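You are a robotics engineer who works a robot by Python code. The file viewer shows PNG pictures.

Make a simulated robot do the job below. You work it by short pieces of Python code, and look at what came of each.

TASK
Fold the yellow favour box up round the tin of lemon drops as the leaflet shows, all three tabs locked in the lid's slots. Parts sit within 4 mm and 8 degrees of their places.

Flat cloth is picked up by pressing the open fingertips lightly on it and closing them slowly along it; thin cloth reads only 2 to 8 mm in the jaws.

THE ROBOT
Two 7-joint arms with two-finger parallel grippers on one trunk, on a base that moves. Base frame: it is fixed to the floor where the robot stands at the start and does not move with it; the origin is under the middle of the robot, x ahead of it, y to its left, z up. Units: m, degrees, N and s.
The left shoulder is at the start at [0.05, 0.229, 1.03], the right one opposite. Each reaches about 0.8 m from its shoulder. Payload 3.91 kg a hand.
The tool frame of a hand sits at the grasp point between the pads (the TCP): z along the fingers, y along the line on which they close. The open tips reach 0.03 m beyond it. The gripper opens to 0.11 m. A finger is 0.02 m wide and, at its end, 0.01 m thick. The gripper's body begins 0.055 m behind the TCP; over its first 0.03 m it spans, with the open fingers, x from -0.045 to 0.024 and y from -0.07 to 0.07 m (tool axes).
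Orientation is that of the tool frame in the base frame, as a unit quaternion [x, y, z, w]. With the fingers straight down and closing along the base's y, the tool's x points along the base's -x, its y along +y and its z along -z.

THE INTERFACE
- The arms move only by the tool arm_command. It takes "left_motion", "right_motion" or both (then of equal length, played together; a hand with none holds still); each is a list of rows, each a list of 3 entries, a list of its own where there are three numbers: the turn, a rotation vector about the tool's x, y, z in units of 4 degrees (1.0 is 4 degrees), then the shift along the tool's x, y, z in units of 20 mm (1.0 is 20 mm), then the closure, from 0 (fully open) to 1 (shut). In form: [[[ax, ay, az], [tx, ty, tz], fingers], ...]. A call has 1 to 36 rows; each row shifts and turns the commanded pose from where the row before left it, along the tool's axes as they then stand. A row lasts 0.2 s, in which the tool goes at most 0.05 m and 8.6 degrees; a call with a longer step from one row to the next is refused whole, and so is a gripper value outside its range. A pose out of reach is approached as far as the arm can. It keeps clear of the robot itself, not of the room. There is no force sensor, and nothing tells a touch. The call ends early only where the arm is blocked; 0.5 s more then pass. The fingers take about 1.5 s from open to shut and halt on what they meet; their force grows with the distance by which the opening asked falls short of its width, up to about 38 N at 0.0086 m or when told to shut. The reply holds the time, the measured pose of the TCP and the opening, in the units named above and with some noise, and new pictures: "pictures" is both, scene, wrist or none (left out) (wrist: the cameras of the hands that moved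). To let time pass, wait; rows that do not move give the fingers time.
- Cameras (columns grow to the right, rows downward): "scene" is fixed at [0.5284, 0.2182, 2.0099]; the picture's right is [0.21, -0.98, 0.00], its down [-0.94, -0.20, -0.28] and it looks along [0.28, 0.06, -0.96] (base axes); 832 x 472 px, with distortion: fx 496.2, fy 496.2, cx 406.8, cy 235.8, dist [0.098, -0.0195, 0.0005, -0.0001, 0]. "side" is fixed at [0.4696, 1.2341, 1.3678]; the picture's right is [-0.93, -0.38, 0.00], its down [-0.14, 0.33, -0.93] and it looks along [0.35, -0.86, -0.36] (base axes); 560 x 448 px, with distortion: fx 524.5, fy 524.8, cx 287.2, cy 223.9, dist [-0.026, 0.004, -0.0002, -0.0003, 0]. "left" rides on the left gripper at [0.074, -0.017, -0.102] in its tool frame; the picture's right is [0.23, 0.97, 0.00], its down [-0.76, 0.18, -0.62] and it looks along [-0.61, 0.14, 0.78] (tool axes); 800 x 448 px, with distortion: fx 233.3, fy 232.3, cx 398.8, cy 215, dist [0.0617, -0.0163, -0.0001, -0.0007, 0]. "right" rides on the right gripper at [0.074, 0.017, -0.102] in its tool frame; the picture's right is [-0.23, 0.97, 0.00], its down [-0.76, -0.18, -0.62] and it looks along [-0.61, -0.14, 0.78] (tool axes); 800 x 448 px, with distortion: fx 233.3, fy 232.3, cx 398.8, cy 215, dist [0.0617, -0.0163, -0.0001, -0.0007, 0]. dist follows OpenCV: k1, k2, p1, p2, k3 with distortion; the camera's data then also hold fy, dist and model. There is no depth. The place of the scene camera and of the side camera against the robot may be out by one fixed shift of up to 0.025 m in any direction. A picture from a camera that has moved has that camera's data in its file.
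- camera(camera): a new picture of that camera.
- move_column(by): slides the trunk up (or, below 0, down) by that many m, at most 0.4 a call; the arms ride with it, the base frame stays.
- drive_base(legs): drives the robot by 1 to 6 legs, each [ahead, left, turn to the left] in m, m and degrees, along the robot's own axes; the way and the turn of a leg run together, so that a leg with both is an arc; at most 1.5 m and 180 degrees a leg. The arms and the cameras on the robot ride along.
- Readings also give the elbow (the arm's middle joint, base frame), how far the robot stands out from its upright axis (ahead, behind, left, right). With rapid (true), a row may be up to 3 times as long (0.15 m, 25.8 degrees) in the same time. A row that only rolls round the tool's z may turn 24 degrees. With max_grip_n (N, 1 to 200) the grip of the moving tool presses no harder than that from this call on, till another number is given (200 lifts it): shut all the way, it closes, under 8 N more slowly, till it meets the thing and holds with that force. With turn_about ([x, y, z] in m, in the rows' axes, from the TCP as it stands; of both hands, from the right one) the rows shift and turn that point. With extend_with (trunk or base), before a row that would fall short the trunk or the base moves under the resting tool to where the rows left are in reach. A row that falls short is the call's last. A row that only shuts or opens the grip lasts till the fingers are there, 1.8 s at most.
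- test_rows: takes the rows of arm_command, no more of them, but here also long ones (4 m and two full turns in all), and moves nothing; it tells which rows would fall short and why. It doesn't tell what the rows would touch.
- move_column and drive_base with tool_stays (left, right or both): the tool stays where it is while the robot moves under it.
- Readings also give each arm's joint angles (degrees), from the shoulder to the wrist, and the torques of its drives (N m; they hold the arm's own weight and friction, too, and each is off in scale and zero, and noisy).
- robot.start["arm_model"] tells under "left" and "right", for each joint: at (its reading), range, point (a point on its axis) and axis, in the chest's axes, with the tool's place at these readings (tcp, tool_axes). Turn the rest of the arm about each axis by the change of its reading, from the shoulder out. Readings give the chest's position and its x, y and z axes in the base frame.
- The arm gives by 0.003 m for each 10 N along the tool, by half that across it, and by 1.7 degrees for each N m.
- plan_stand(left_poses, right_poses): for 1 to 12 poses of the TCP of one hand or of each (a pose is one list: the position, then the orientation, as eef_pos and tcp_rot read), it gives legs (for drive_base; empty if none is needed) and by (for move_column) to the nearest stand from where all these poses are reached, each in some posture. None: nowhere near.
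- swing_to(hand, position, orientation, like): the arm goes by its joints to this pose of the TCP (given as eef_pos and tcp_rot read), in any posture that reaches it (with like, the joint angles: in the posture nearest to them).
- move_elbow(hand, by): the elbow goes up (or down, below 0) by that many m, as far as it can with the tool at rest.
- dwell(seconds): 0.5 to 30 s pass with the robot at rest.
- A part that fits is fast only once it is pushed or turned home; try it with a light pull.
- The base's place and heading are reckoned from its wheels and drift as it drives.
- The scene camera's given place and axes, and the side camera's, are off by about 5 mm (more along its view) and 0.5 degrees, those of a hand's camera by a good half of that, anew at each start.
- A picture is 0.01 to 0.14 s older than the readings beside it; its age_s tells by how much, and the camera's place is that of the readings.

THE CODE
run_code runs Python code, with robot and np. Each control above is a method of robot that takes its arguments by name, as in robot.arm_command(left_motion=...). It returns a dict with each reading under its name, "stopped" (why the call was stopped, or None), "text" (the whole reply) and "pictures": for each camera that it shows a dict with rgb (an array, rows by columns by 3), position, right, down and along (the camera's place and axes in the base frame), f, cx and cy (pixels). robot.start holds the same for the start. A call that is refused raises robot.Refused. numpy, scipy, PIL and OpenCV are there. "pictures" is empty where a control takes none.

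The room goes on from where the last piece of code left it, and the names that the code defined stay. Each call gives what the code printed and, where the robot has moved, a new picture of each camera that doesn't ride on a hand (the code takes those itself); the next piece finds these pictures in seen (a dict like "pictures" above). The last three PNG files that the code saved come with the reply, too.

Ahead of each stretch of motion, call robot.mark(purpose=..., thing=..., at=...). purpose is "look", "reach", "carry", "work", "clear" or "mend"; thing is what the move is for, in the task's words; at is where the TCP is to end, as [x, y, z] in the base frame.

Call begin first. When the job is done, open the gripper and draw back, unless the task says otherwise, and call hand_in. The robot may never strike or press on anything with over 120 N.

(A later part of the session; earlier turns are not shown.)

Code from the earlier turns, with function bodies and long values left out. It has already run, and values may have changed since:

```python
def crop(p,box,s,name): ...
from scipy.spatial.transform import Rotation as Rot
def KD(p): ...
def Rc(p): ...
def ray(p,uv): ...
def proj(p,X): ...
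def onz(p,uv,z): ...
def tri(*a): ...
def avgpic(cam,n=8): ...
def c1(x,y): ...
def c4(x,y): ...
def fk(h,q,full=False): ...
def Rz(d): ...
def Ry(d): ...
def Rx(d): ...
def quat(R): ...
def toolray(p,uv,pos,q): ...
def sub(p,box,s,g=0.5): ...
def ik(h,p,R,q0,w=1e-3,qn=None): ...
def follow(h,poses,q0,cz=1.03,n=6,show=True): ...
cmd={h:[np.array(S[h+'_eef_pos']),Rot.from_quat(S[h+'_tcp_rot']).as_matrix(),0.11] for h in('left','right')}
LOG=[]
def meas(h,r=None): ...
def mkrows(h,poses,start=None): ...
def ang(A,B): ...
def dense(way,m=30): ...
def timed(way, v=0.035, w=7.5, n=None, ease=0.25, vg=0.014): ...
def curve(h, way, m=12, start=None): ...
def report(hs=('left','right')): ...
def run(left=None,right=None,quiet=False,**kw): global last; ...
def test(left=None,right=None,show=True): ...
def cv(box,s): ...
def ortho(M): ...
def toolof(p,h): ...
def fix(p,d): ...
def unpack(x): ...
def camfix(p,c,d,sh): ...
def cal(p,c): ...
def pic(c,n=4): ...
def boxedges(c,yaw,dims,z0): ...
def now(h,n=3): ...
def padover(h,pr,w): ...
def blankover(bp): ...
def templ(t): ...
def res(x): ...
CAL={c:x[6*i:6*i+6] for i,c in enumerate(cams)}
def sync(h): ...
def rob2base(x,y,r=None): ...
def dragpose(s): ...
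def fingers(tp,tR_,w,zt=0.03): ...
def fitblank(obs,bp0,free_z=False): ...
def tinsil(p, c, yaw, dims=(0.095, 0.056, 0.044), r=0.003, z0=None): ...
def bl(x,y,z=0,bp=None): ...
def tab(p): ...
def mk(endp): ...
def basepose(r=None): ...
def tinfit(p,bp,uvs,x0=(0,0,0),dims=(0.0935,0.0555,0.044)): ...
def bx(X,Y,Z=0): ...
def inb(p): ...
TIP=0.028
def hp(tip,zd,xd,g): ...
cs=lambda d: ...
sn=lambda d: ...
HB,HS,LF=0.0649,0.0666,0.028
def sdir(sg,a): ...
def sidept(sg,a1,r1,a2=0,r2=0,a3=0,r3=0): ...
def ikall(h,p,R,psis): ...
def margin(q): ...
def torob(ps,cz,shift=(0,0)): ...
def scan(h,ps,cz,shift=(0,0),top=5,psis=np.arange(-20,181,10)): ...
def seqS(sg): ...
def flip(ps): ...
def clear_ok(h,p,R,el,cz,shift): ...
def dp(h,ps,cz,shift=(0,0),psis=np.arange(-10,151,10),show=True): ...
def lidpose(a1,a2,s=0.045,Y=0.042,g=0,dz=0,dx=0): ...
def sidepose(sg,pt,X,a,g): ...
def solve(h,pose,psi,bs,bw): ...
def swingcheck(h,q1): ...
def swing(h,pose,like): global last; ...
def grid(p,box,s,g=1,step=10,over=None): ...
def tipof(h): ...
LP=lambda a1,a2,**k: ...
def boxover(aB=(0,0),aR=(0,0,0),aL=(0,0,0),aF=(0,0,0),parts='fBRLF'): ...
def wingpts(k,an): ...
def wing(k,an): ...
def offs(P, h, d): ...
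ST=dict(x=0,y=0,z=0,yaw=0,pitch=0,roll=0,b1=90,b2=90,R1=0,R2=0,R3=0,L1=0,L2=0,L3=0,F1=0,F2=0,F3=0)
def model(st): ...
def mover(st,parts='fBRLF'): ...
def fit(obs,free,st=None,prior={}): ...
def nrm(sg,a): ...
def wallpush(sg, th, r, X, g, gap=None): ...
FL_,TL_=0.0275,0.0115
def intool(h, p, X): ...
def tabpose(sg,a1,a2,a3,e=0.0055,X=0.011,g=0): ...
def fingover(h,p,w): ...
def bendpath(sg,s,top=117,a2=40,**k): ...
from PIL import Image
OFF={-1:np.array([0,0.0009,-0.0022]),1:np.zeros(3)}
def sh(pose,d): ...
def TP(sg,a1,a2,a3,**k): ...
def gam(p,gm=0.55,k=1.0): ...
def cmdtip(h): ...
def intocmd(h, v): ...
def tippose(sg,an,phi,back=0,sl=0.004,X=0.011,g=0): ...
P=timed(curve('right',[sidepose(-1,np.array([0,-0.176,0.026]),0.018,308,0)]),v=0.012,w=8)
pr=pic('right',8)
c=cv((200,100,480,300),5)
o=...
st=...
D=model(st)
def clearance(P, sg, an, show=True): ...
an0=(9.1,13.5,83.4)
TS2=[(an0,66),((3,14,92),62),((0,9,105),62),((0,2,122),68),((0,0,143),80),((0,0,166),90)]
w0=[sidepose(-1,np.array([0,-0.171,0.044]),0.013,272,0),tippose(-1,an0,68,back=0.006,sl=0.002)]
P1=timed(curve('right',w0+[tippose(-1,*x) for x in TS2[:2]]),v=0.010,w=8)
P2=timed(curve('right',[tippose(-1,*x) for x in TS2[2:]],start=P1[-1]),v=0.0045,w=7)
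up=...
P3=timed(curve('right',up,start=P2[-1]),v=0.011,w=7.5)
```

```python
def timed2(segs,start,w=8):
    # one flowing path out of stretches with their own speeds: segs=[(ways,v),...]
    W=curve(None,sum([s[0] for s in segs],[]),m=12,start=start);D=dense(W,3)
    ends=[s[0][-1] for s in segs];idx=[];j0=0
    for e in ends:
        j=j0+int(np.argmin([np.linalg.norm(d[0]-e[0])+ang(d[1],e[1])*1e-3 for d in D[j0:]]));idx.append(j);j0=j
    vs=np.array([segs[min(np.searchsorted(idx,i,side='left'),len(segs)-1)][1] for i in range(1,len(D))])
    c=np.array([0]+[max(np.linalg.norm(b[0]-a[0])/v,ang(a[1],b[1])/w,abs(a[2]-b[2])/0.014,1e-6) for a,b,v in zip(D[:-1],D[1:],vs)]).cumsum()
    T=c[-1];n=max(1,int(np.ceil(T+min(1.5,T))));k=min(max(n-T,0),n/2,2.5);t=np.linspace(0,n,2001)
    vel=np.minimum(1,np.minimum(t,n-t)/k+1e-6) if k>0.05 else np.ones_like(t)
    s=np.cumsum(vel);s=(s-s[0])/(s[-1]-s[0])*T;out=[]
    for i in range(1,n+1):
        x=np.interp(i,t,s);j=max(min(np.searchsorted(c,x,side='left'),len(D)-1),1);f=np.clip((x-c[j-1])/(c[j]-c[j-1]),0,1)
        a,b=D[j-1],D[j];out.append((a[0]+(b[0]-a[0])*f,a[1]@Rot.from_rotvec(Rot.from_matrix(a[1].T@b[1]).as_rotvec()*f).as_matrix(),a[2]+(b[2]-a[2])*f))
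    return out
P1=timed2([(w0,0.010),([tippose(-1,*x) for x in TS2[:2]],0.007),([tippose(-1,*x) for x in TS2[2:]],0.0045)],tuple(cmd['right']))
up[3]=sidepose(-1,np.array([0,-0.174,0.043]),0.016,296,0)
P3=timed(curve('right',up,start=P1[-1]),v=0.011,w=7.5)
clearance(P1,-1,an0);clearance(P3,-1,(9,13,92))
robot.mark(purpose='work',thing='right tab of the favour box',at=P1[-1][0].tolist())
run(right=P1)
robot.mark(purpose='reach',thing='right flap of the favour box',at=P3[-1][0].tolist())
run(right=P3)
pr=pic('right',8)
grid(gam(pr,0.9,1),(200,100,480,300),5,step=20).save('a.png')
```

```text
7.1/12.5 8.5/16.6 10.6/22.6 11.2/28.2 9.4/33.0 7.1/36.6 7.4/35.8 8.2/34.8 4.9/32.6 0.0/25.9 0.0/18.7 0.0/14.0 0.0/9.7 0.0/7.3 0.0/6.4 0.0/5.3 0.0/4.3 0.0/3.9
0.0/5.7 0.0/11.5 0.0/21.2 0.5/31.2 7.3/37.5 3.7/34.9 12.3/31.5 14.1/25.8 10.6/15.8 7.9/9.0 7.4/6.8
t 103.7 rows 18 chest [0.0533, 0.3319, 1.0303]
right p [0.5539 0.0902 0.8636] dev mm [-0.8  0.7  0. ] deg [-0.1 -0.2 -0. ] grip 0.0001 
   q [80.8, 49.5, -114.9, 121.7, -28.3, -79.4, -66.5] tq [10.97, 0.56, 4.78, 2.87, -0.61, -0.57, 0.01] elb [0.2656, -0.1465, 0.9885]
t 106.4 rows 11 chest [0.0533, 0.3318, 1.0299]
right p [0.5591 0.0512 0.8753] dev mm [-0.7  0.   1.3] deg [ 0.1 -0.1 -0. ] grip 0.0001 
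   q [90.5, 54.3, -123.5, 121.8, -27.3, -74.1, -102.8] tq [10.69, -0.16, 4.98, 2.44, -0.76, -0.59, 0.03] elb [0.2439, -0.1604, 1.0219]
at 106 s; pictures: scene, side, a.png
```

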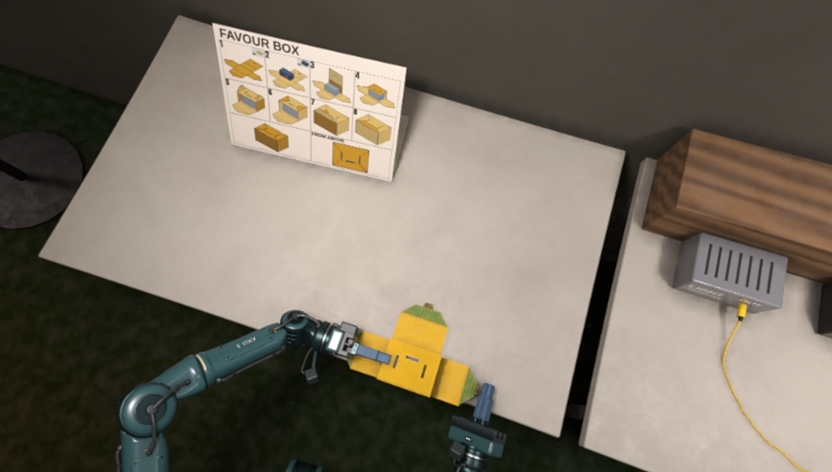

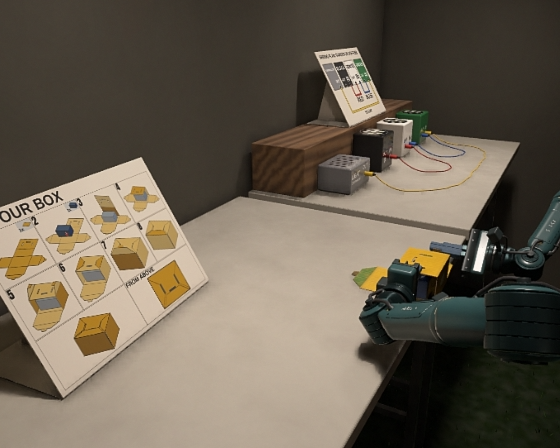

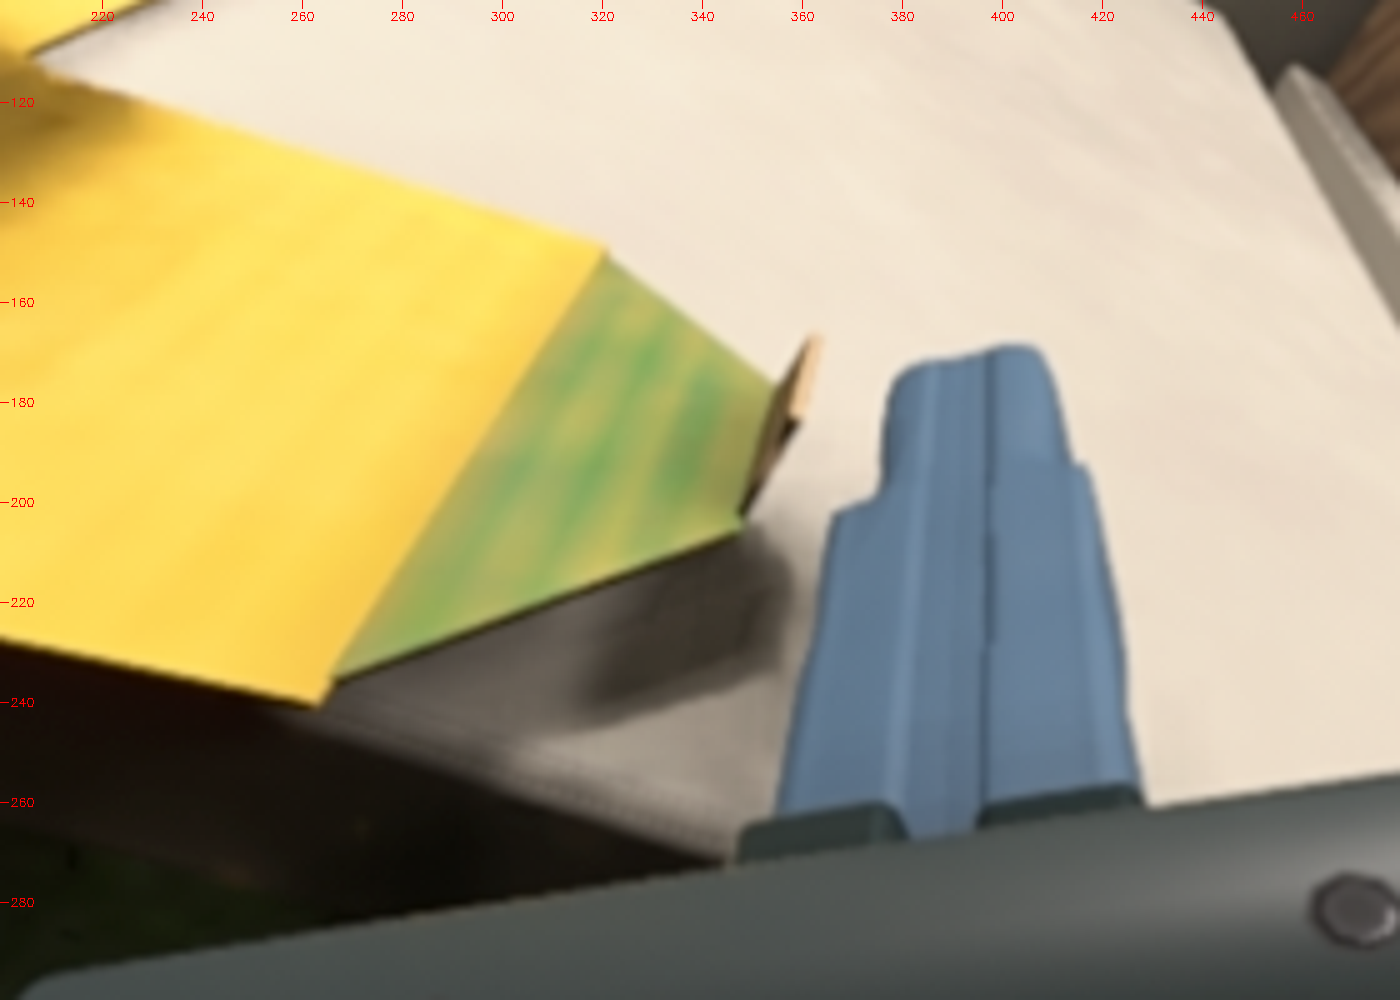

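```python
c=cv((200,100,480,300),5)
o={'Rf-':c(745,528),'Rb-':c(744,515),'Rw+':c(607,248),'Rw-':c(322,706),'Rr-':c(333,681),'Rt-':c(796,418),'Rt+':c(815,334),'Fh-':c(28,54)}
st=fit([(pr,o)],['x','y','z','R1','R2','R3','yaw'],dict(ST,R1=12,R2=10,R3=80),prior={'x':(0,3),'y':(0,3),'z':(-1.5,1.5),'yaw':(0,1)})
D=model(st)
for k in o: print(k,intool('right',pr,D[k]).round(1),intocmd('right',intool('right',pr,D[k])).round(1),(proj(pr,[D[k]])[0]-o[k]).round(1))
grid(gam(pr,0.9,1),(260,140,400,260),9,step=10,over=mover(st,'RF')).save('a.png')
for r in LOG[-12:]: print(r['t'],r.get('right_joint torques',[k for k in r if 'torq' in k]))
```

```text
rms 0.36 x=-0.6±0.5 y=-0.2±0.2 z=-2.5±0.5 R1=9.2±0.5 R2=10.3±1.1 R3=69.6±2.0 yaw=0.4±0.2
Rf- [ 11.7 -21.7  -5.6] [ -13.6 -154.1   16.1] [-0.4  0.3]
Rb- [ 11.7 -21.7  -3.4] [ -11.4 -154.1   16.1] [0.5 0.4]
Rw+ [ 22.2 -47.5  52.2] [  44.2 -127.8    6.8] [-0.   0.8]
Rw- [ 22.  -47.  -34.8] [ -42.8 -128.3    6.9] [-0.4 -0.5]
Rr- [ 22.  -47.  -32.3] [ -40.3 -128.3    6.9] [0.3 0. ]
Rt- [ 20.1 -14.   -0.2] [  -8.2 -154.2   27.6] [-0.  -0.3]
Rt+ [ 20.2 -14.   18. ] [  10.  -154.1   27.6] [ 0.4 -0.4]
Fh- [  59.4 -105.1   53.7] [ 45.7 -60.1  -4.1] [-0.3 -0.1]
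75.6 [8.98, 0.91, 4.02, 6.1, -0.81, 0.32, 0.06]
77.8 [9.64, 3.35, 4.34, 5.0, -0.76, 0.37, 0.01]
80.6 [9.62, 3.22, 5.08, 4.72, -0.79, 0.35, 0.08]
83.9 [9.83, 1.08, 5.16, 3.07, -0.59, 0.08, 0.1]
86.6 [12.61, 1.18, 5.86, 2.4, -1.11, -0.42, -0.11]
89.0 [10.97, 1.21, 5.38, 3.76, -0.74, -0.13, -0.03]
92.9 [9.77, 0.77, 5.24, 3.19, -0.77, -0.32, 0.04]
95.1 [11.03, 0.99, 4.88, 3.06, -0.67, -0.35, -0.01]
97.2 [9.7, 1.06, 5.19, 3.09, -0.8, -0.27, -0.03]
99.9 [10.95, -0.36, 5.21, 2.15, -0.56, -0.49, 0.08]
103.7 [10.97, 0.56, 4.78, 2.87, -0.61, -0.57, 0.01]
106.4 [10.69, -0.16, 4.98, 2.44, -0.76, -0.59, 0.03]
at 106 s; pictures: a.png
```

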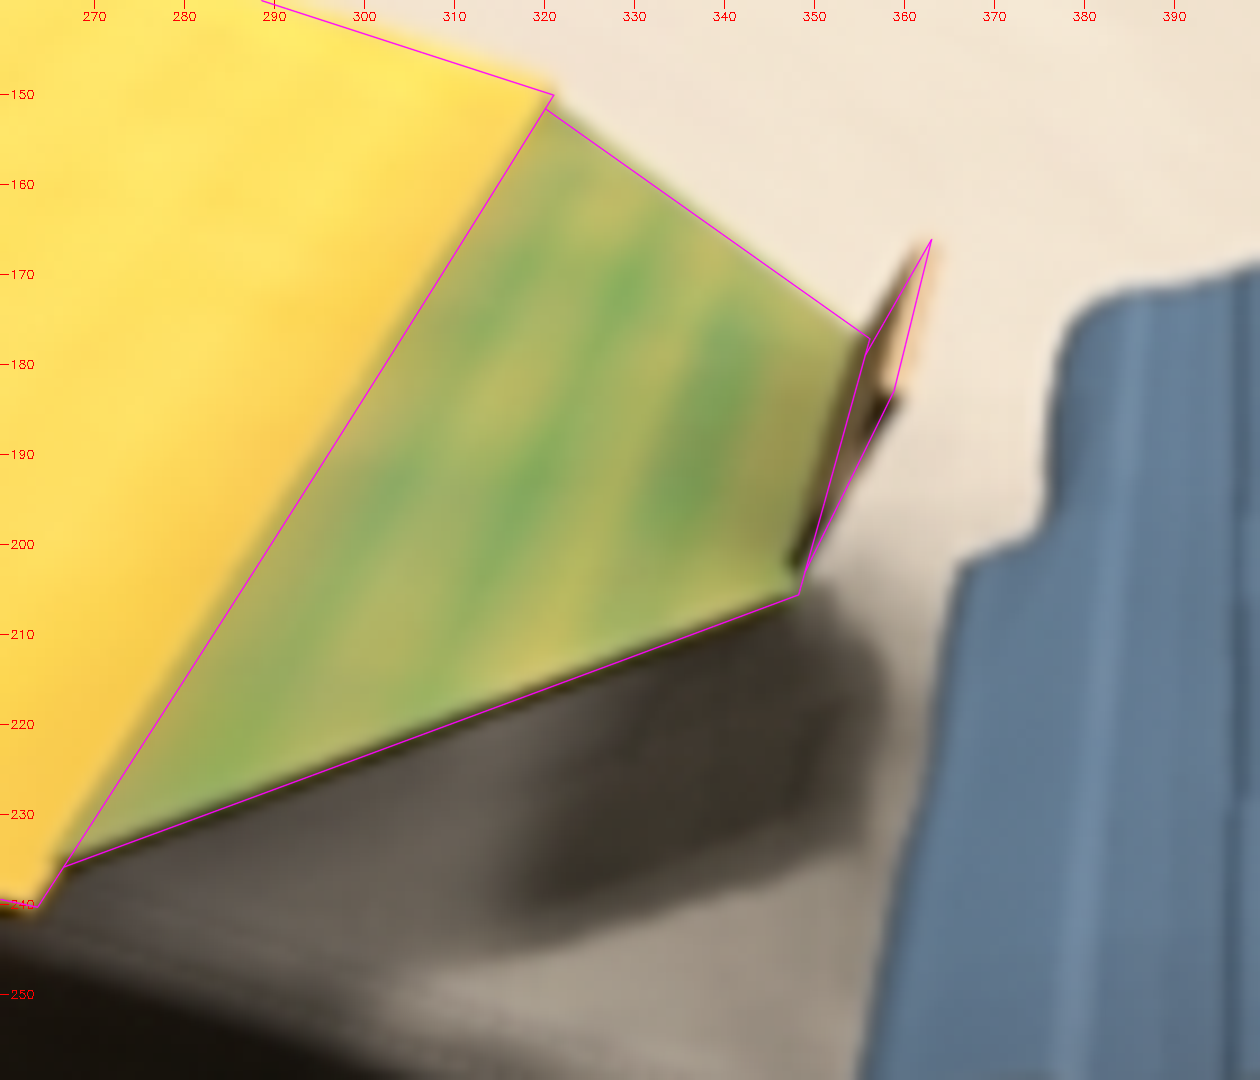

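```python
pr0=pr
r=robot.dwell(seconds=4)
pr=pic('right',8)
A=np.array(grid(gam(pr0,0.9,1),(325,150,385,220),10,step=10));B=np.array(grid(gam(pr,0.9,1),(325,150,385,220),10,step=10))
Image.fromarray(np.hstack([A,B])).save('a.png');print(r['t'])
```

```text
110.4
at 110 s; pictures: scene, side, a.png
```

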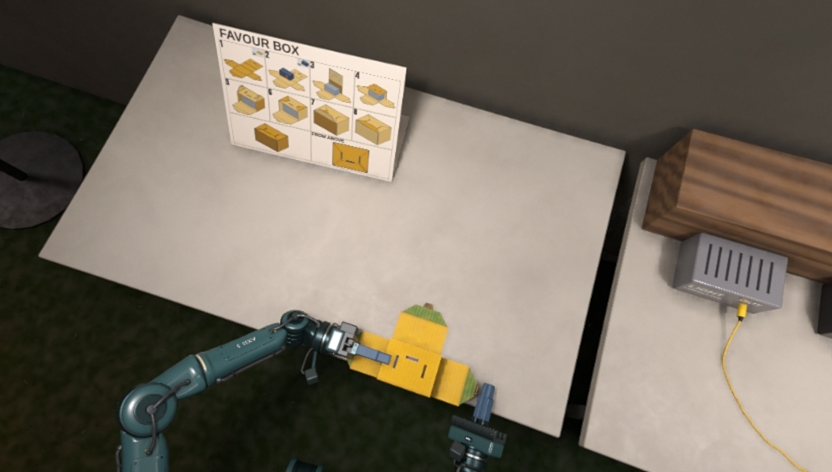

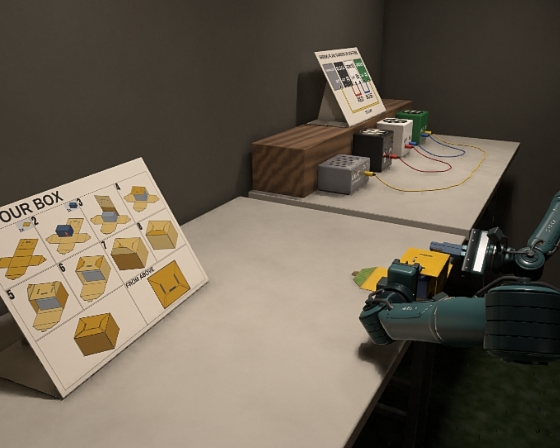

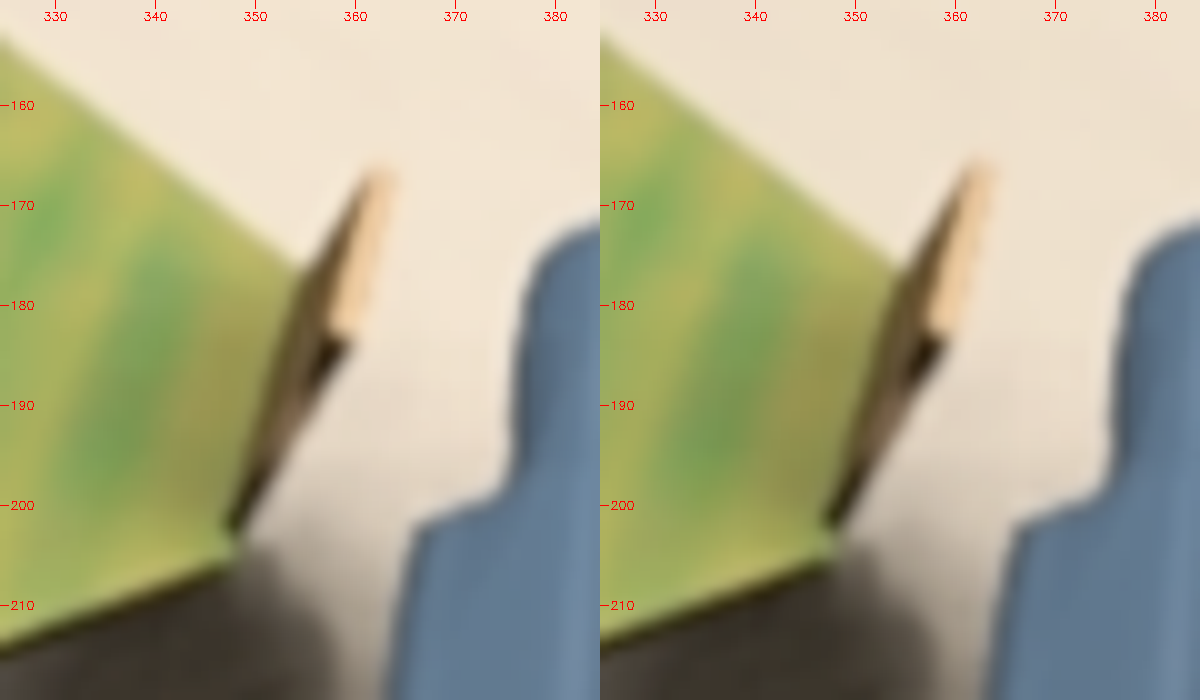

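```python
def toolray(h,p,uv,x=10):
    # pixel -> point on the tool plane x=const (mm)
    from scipy.optimize import least_squares as ls
    raw=fix(p,-CAL[h]);tp,tR_=toolof(raw,h)
    s=ls(lambda v:proj(p,[tp+tR_@np.array([x,v[0],v[1]])/1000])[0]-uv,[0,0]);return s.x.round(1)
c=cv((200,100,480,300),5)
for n,q in dict(tipL=(915,366),tipR=(1020,346),thinL=(880,495),stepL=(833,514),thinR=(1070,462),stepR=(1087,468),rootL=(779,812),rootR=(1137,782),blockL=(742,825),blockR=(1142,790),padL=(905,700),padR=(987,700),hlR=(1093,700)).items(): print(n,toolray('right',pr,c(*q)))
an0=(9.3,10.4,70)
TS3=[(an0,45),((3,14,86),45),((0,11,102),46),((0,3,121),58),((0,0,143),76),((0,0,165),90)]
kw=dict(X=0.024,sl=0.002)
w0=[sidepose(-1,np.array([0,-0.178,0.036]),0.022,270,0),tippose(-1,an0,47,back=0.007,**kw)]
P1=timed2([(w0,0.010),([tippose(-1,*x,**kw) for x in TS3[:2]],0.005),([tippose(-1,*x,**kw) for x in TS3[2:]],0.0035)],tuple(cmd['right']))
clearance(P1,-1,an0);r=test(right=P1)
```

```text
tipL [-6.  25.4]
tipR [ 7. 25.]
thinL [-8.2 -1.4]
stepL [-13.   -3.3]
thinR [11.7 -2. ]
stepR [13.3 -3.7]
rootL [-12.7 -42.6]
rootR [ 14.4 -45. ]
blockL [-15.6 -43.3]
blockR [ 14.7 -45.8]
padL [ -3.5 -32.6]
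padR [  3.4 -34.2]
hlR [ 11.8 -36.1]
7.4/7.6 6.9/10.1 7.0/14.0 8.7/18.2 10.0/22.4 10.1/26.5 9.0/28.3 7.5/28.4 8.4/28.7 10.4/29.0 10.1/29.0 6.7/28.2 1.7/24.4 0.0/19.5 0.0/14.6 0.0/11.1 0.0/7.7 0.0/5.5 0.0/4.9 0.0/4.8 0.0/4.9 0.0/4.5 0.0/4.2 0.0/4.1
every row is in reach
at 110 s; pictures: scene, side
```

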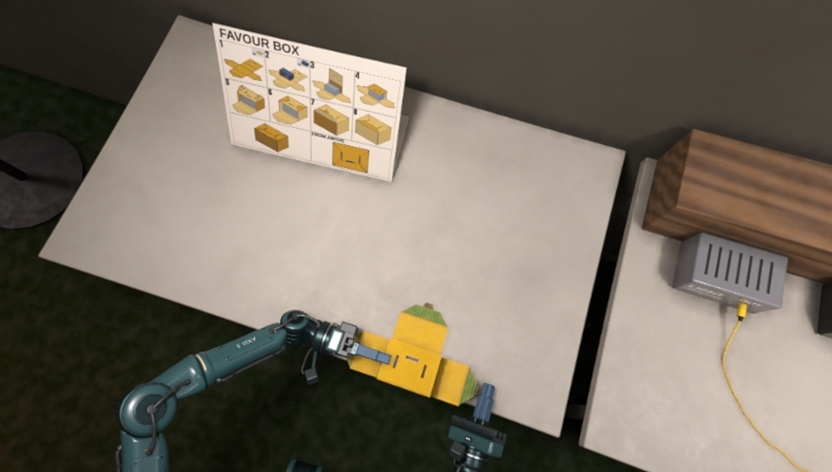

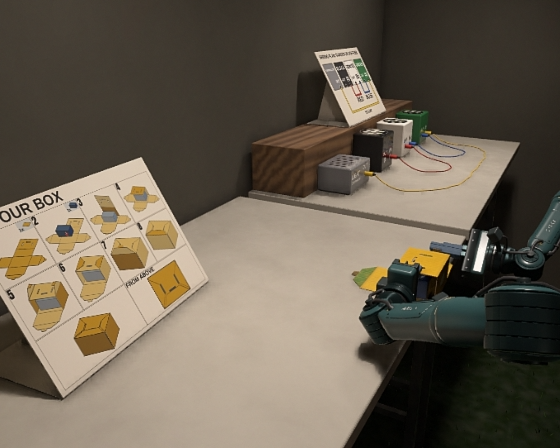

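```python
kw=dict(X=0.032,sl=0.002)
w0=[sidepose(-1,np.array([0,-0.178,0.036]),0.027,270,0),tippose(-1,an0,47,back=0.007,**kw)]
P1=timed2([(w0,0.010),([tippose(-1,*x,**kw) for x in TS3[:2]],0.005),([tippose(-1,*x,**kw) for x in TS3[2:]],0.0035)],tuple(cmd['right']))
r=test(right=P1)
robot.mark(purpose='mend',thing='right tab of the favour box',at=P1[-1][0].tolist())
run(right=P1)
pp=pic('right',6);ps=pic('scene',6)
st=dict(ST,x=-0.5,y=-1,z=-2.5,R1=0,R2=0,R3=165)
A=np.array(grid(gam(pp,0.9,1),(300,140,460,280),5,step=20));B=np.array(grid(gam(pp,0.9,1),(300,140,460,280),5,step=20,over=mover(st,'RF')))
Image.fromarray(np.hstack([A,B])).save('a.png')
grid(ps,(400,335,510,435),8,step=10).save('b.png')
```

```text
every row is in reach
t 115.7 rows 24 chest [0.0527, 0.3323, 1.0324]
right p [0.5744 0.0866 0.8651] dev mm [-1.   1.3  1.3] deg [-0.2  0.1 -0. ] grip 0.0001 
   q [79.4, 48.9, -111.4, 117.9, -27.1, -75.6, -67.4] tq [10.41, 0.43, 5.26, 2.79, -0.66, -0.36, 0.06] elb [0.2649, -0.1449, 0.9832]
at 116 s; pictures: scene, side, a.png, b.png
```

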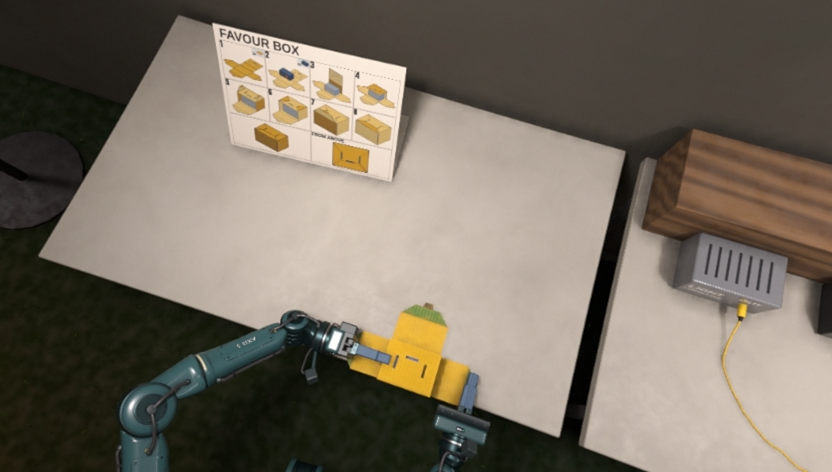

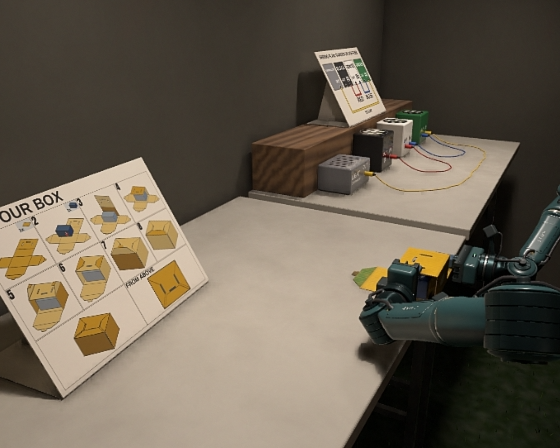

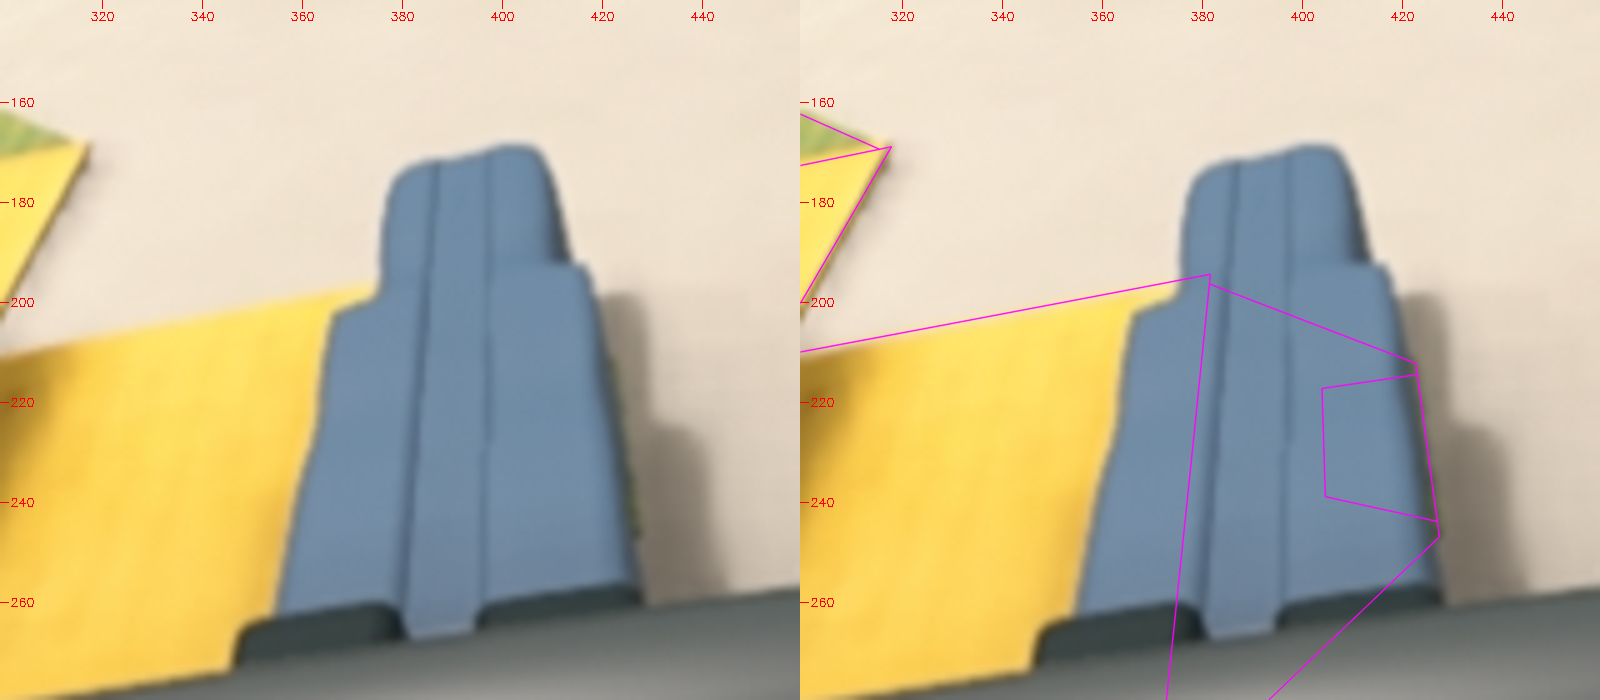

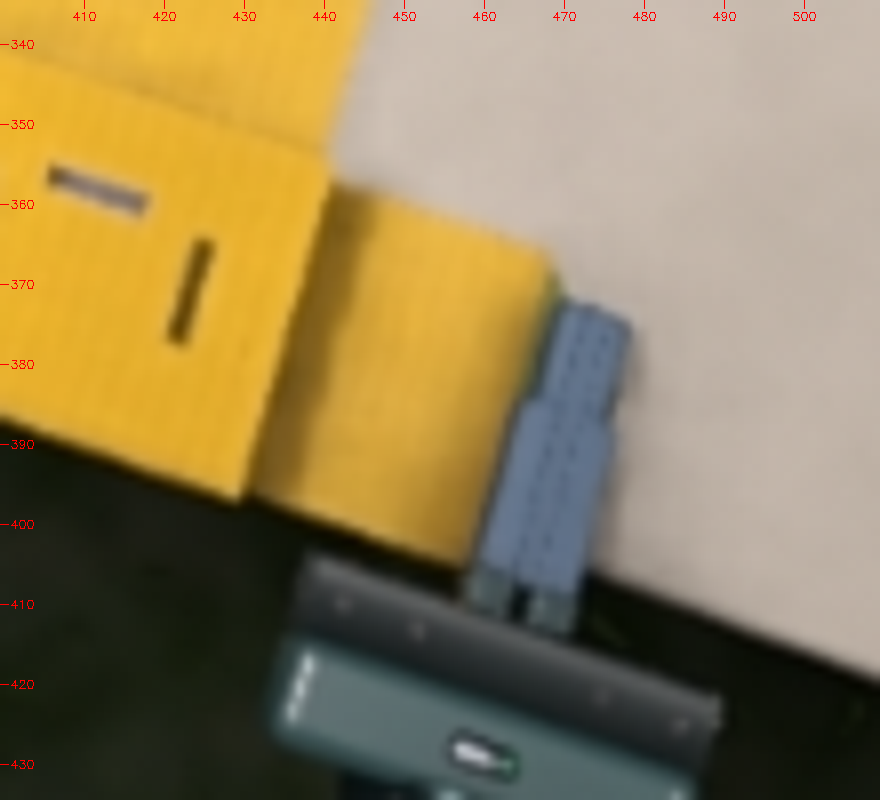

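```python
up1=[tippose(-1,(0,0,140),90,**kw),tippose(-1,(0,3,112),90,back=0.0005,**kw),tippose(-1,(5,10,97),90,back=0.001,**kw)]
up2=[tippose(-1,(9.5,13,92),92,back=0.008,**kw),sidepose(-1,np.array([0,-0.171,0.046]),0.032,296,0),sidepose(-1,np.array([0,-0.179,0.022]),0.032,314,0)]
P3=timed2([(up1,0.005),(up2,0.011)],tuple(cmd['right']))
clearance(P3,-1,(9.5,13,92));test(right=P3)
robot.mark(purpose='reach',thing='right flap of the favour box',at=P3[-1][0].tolist())
run(right=P3)
pr=pic('right',8)
grid(gam(pr,0.9,1),(200,100,480,300),5,step=20).save('a.png')
```

```text
0.0/5.1 0.0/8.1 0.0/11.7 0.0/16.5 0.0/21.5 0.0/27.5 5.9/38.0 8.1/38.8 3.9/36.4 11.0/33.6 13.8/28.0 10.8/17.0 8.5/9.2 8.7/6.7
every row is in reach
t 118.9 rows 14 chest [0.0531, 0.3327, 1.0274]
right p [0.5706 0.0488 0.8743] dev mm [-1.1 -0.2  0.3] deg [ 0.2 -0.2  0.1] grip 0.0001 
   q [91.6, 53.2, -124.1, 119.7, -26.7, -72.9, -103.7] tq [11.31, -0.06, 5.4, 1.71, -0.56, -0.49, 0.06] elb [0.2521, -0.1582, 1.0237]
at 119 s; pictures: scene, side, a.png
```

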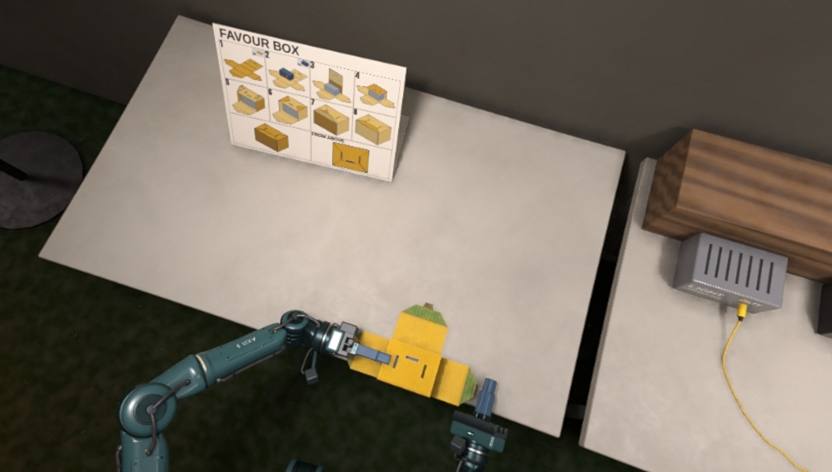

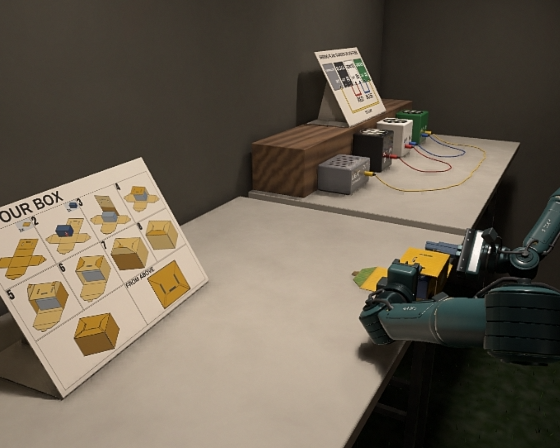

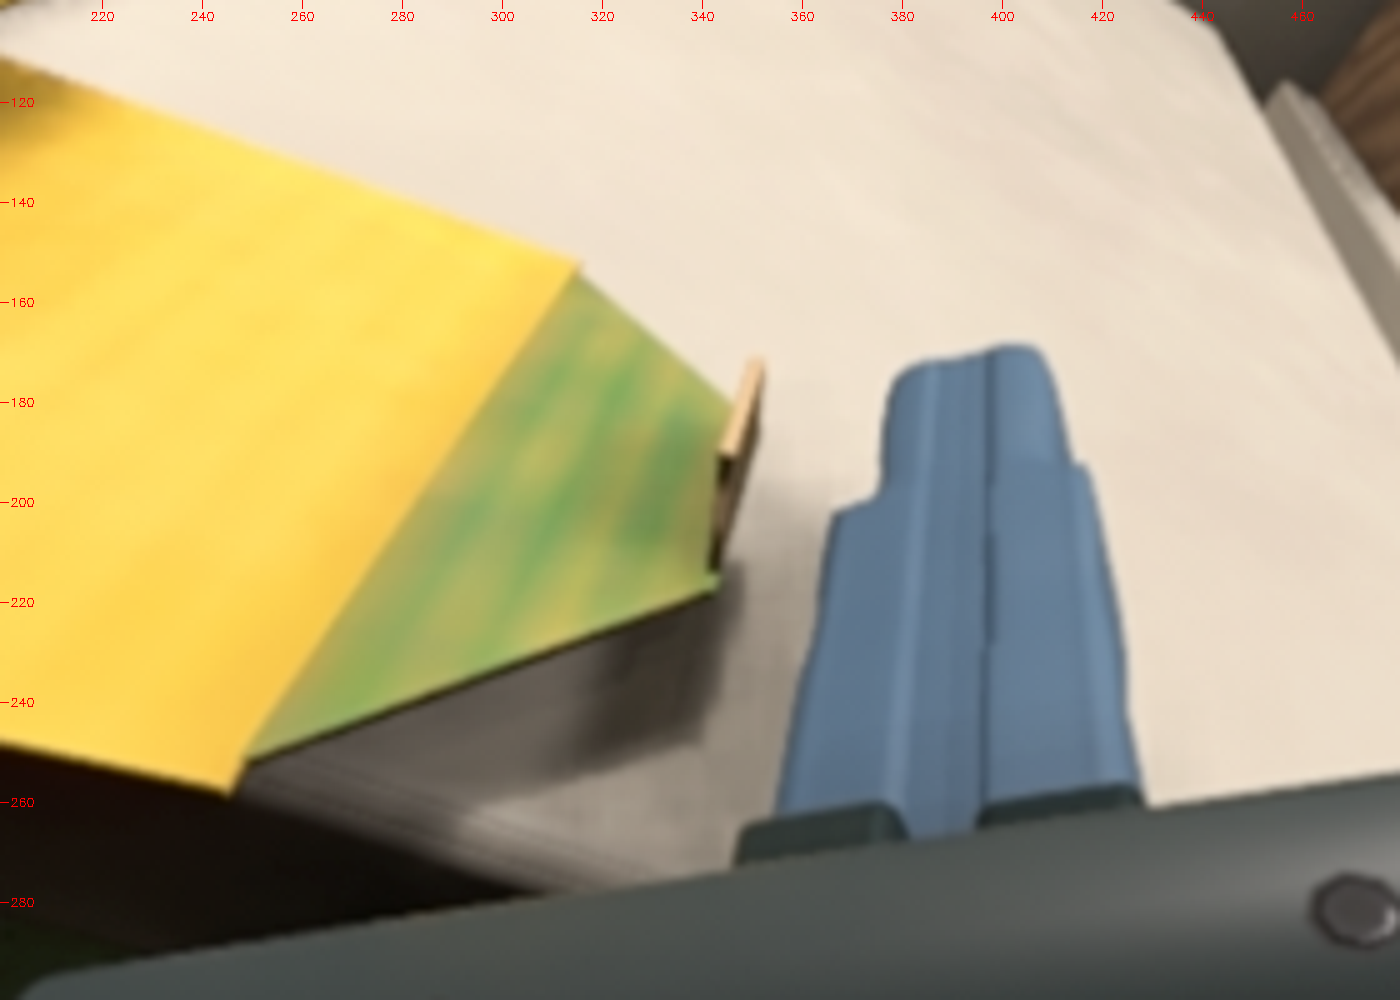

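```python
c=cv((200,100,480,300),5)
o={'Rf-':c(719,586),'Rb-':c(715,571),'Rw+':c(580,262),'Rw-':c(231,795),'Rr-':c(245,762),'Rt-':c(729,455),'Rt+':c(759,357)}
grid(gam(pr,0.9,1),(130,60,330,200),5,step=20).save('b.png')
st=fit([(pr,o)],['x','y','z','R1','R2','R3','yaw'],dict(ST,R1=12,R2=10,R3=80),prior={'x':(0,3),'y':(0,3),'z':(-2.5,1),'yaw':(0,1),'R1':(9.3,1)})
D=model(st)
for k in o: print(k,intool('right',pr,D[k]).round(1),intocmd('right',intool('right',pr,D[k])).round(1),(proj(pr,[D[k]])[0]-o[k]).round(1))
grid(gam(pr,0.9,1),(240,140,400,270),8,step=10,over=mover(st,'RF')).save('a.png')
```

```text
rms 0.56 x=-2.6±0.8 y=-1.0±0.2 z=-3.2±0.8 R1=8.4±0.7 R2=10.1±1.1 R3=93.4±1.7 yaw=0.7±0.3
Rf- [ 13.3 -21.5 -17.1] [ -13.1 -154.3   16.6] [-0.3  0.4]
Rb- [ 13.3 -21.5 -14.9] [ -10.9 -154.2   16.6] [1.3 0.5]
Rw+ [ 25.3 -46.9  40.7] [  44.7 -127.7    7.6] [-0.6  0.7]
Rw- [ 25.  -46.1 -46.3] [ -42.3 -128.5    7.9] [-0.6 -0.9]
Rr- [ 25.  -46.1 -43.8] [ -39.8 -128.5    7.9] [0.3 0.2]
Rt- [ 24.  -17.3 -11.7] [  -7.7 -149.9   27.3] [ 0.  -0.5]
Rt+ [ 24.1 -17.4   6.5] [  10.5 -149.7   27.2] [ 0.1 -0.2]
at 119 s; pictures: b.png, a.png
```

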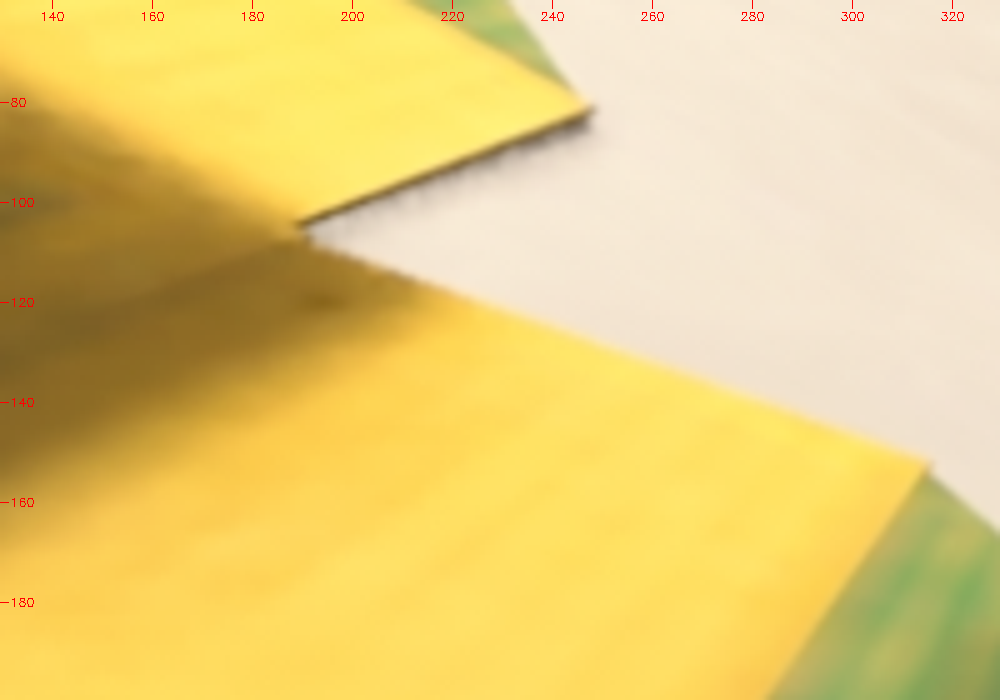

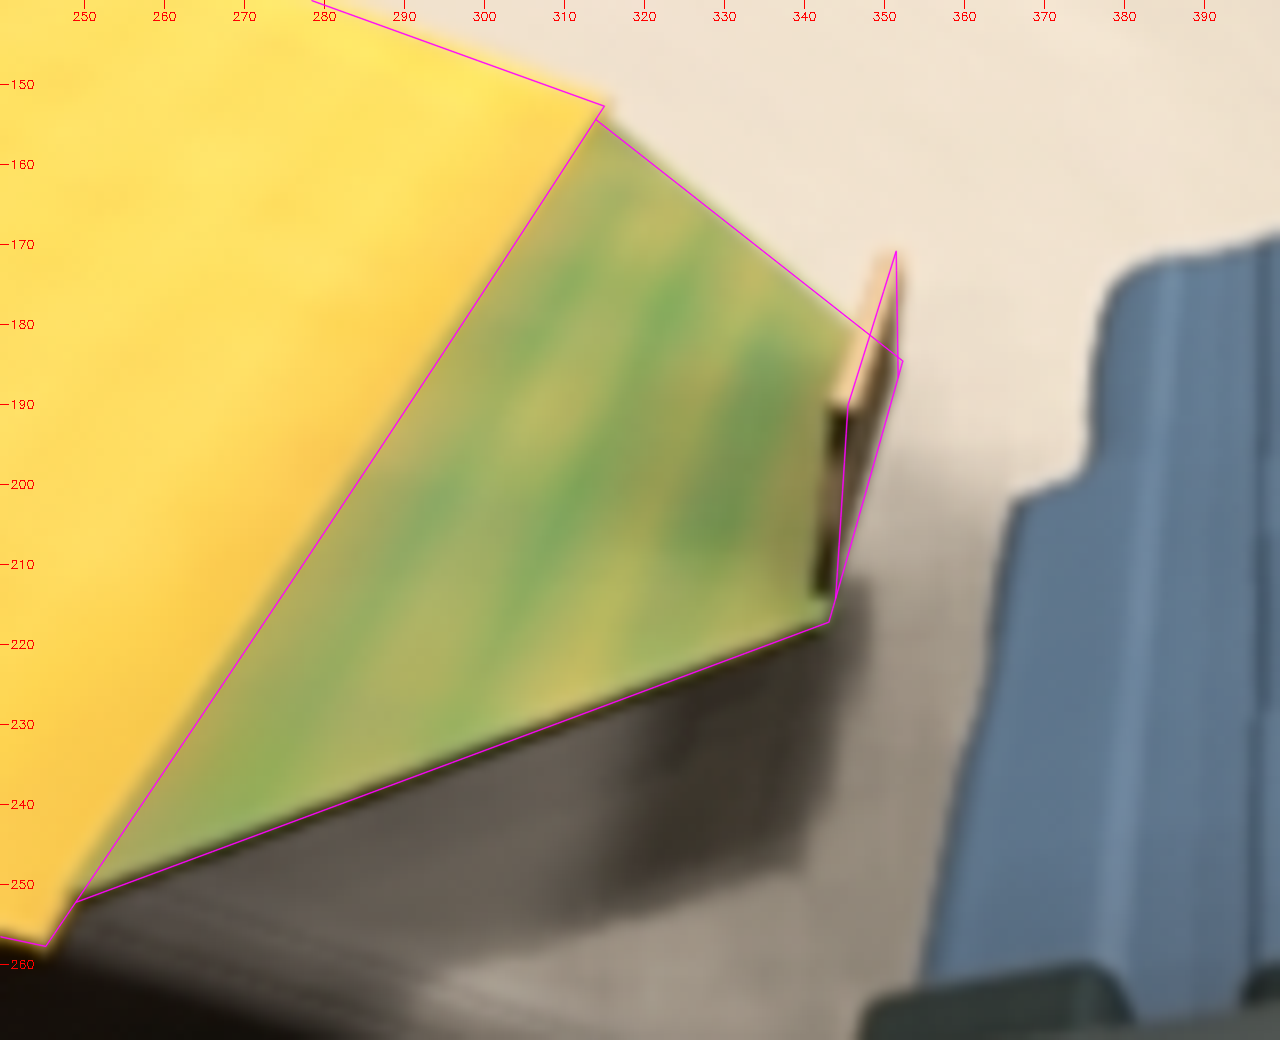

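```python
def kpose(sg,pt,a,X=0.025,g=0): return sh(sidepose(sg,pt+0.0096*sdir(sg,a)+0.013*sdir(sg,a+90),X,a,g),OFF[sg])
def kcrease(sg,a1,a2,s,a,back=0,**k): # the flap's tip lies on the side face, s from the edge
    return kpose(sg,sidept(sg,a1,HS,a2,FL_)-0.0006*nrm(sg,a1+a2)-s*sdir(sg,a+90)+back*sdir(sg,a),a,**k)
def kflap(sg,a1,a2,a,r=0.017,dn=0,**k): return kpose(sg,sidept(sg,a1,HS,a2,r)-(0.0006+dn)*nrm(sg,a1+a2),a,**k)
w1=[kcrease(-1,9,10.5,0.0035,324,back=0.004,X=0.028),kcrease(-1,10,12,0.0055,324,X=0.027),kcrease(-1,20,17,0.008,324,X=0.026),kflap(-1,34,21,325)]
w2=[kflap(-1,50,23,327),kflap(-1,66,25,330),kflap(-1,80,27,333),kflap(-1,88,34,336)]
w3=[kflap(-1,89,46,339),kflap(-1,89,58,342)]
P=timed2([(w1,0.007),(w2,0.012),(w3,0.005)],tuple(cmd['right']))
clearance(P[:8],-1,(9,10.3,93));test(right=P);print(len(P))
for p,R,g in P: print((inb(p+TIP*R[:,2])*1000).round(1),end=' ')
print();print((sidept(-1,89,HS,58,FL_,93,TL_)*1000).round(1))
```

```text
8.0/4.6 7.0/1.4 2.0/2.0 0.0/6.7 0.0/13.1 0.0/19.4 0.0/25.2 0.3/30.7
every row is in reach
19
[  31.6 -178.8   20. ] [  29.5 -174.6   17.1] [  27.6 -168.1   17.7] [  26.7 -163.1   22.4] [  26.4 -160.2   28.8] [  26.  -157.3   35.1] [  25.7 -153.4   40.9] [  25.4 -149.1   46.4] [  25.1 -144.5   51.7] [  24.9 -138.    58.8] [  25.  -129.6   67.3] [  25.  -119.9   74.4] [  25.  -109.4   80.2] [ 25.  -98.2  84.4] [ 25.  -86.5  87.2] [ 25.  -74.5  87.5] [ 25.  -66.6  86.9] [ 25.  -62.9  84.9] [ 25.  -61.9  83.9] 
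[  0.  -33.   71.6]
at 119 s; pictures: scene, side
```

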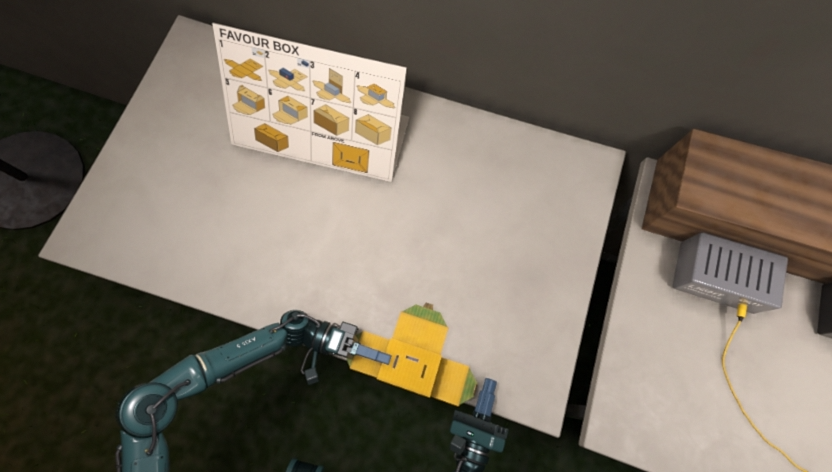

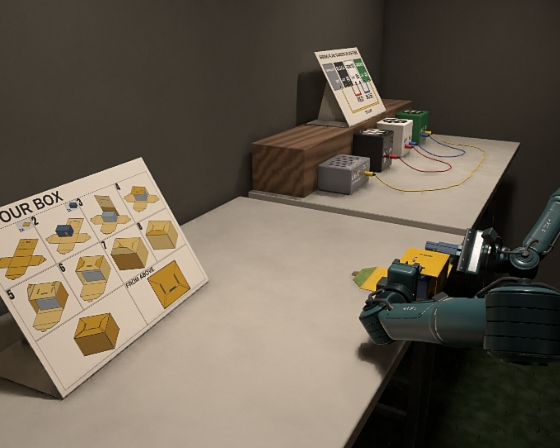

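```python
w1=[kcrease(-1,8.3,10.3,0.004,329,back=0.004,X=0.028),kcrease(-1,9.3,12,0.006,328,X=0.027),kcrease(-1,20,17,0.0085,326,X=0.026),kflap(-1,34,21,326)]
P=timed2([(w1,0.007)],tuple(cmd['right']))
clearance(P[:8],-1,(8.3,10.3,93))
robot.mark(purpose='work',thing='right wall of the favour box',at=P[-1][0].tolist())
run(right=P)
pr=pic('right',6)
st=dict(ST,x=-0.5,y=-1,z=-2.5,R1=34,R2=21,R3=93)
grid(gam(pr,0.9,1),(160,60,460,300),4.5,step=20,over=mover(st,'RFB')).save('a.png')
```

```text
7.8/4.9 7.9/1.7 4.6/1.0 0.0/3.9 0.0/9.9 0.0/16.4 0.0/22.5 0.0/28.2
t 121.4 rows 11 chest [0.0522, 0.3316, 1.031]
right p [0.5693 0.0869 0.9074] dev mm [0.8 0.6 1. ] deg [-0.2  0.1 -0.1] grip 0.0001 
   q [93.2, 48.9, -119.6, 123.3, -19.2, -77.8, -121.9] tq [11.68, -0.54, 5.36, 1.9, -0.67, -0.49, 0.03] elb [0.2725, -0.1459, 1.0325]
at 121 s; pictures: scene, side, a.png
```

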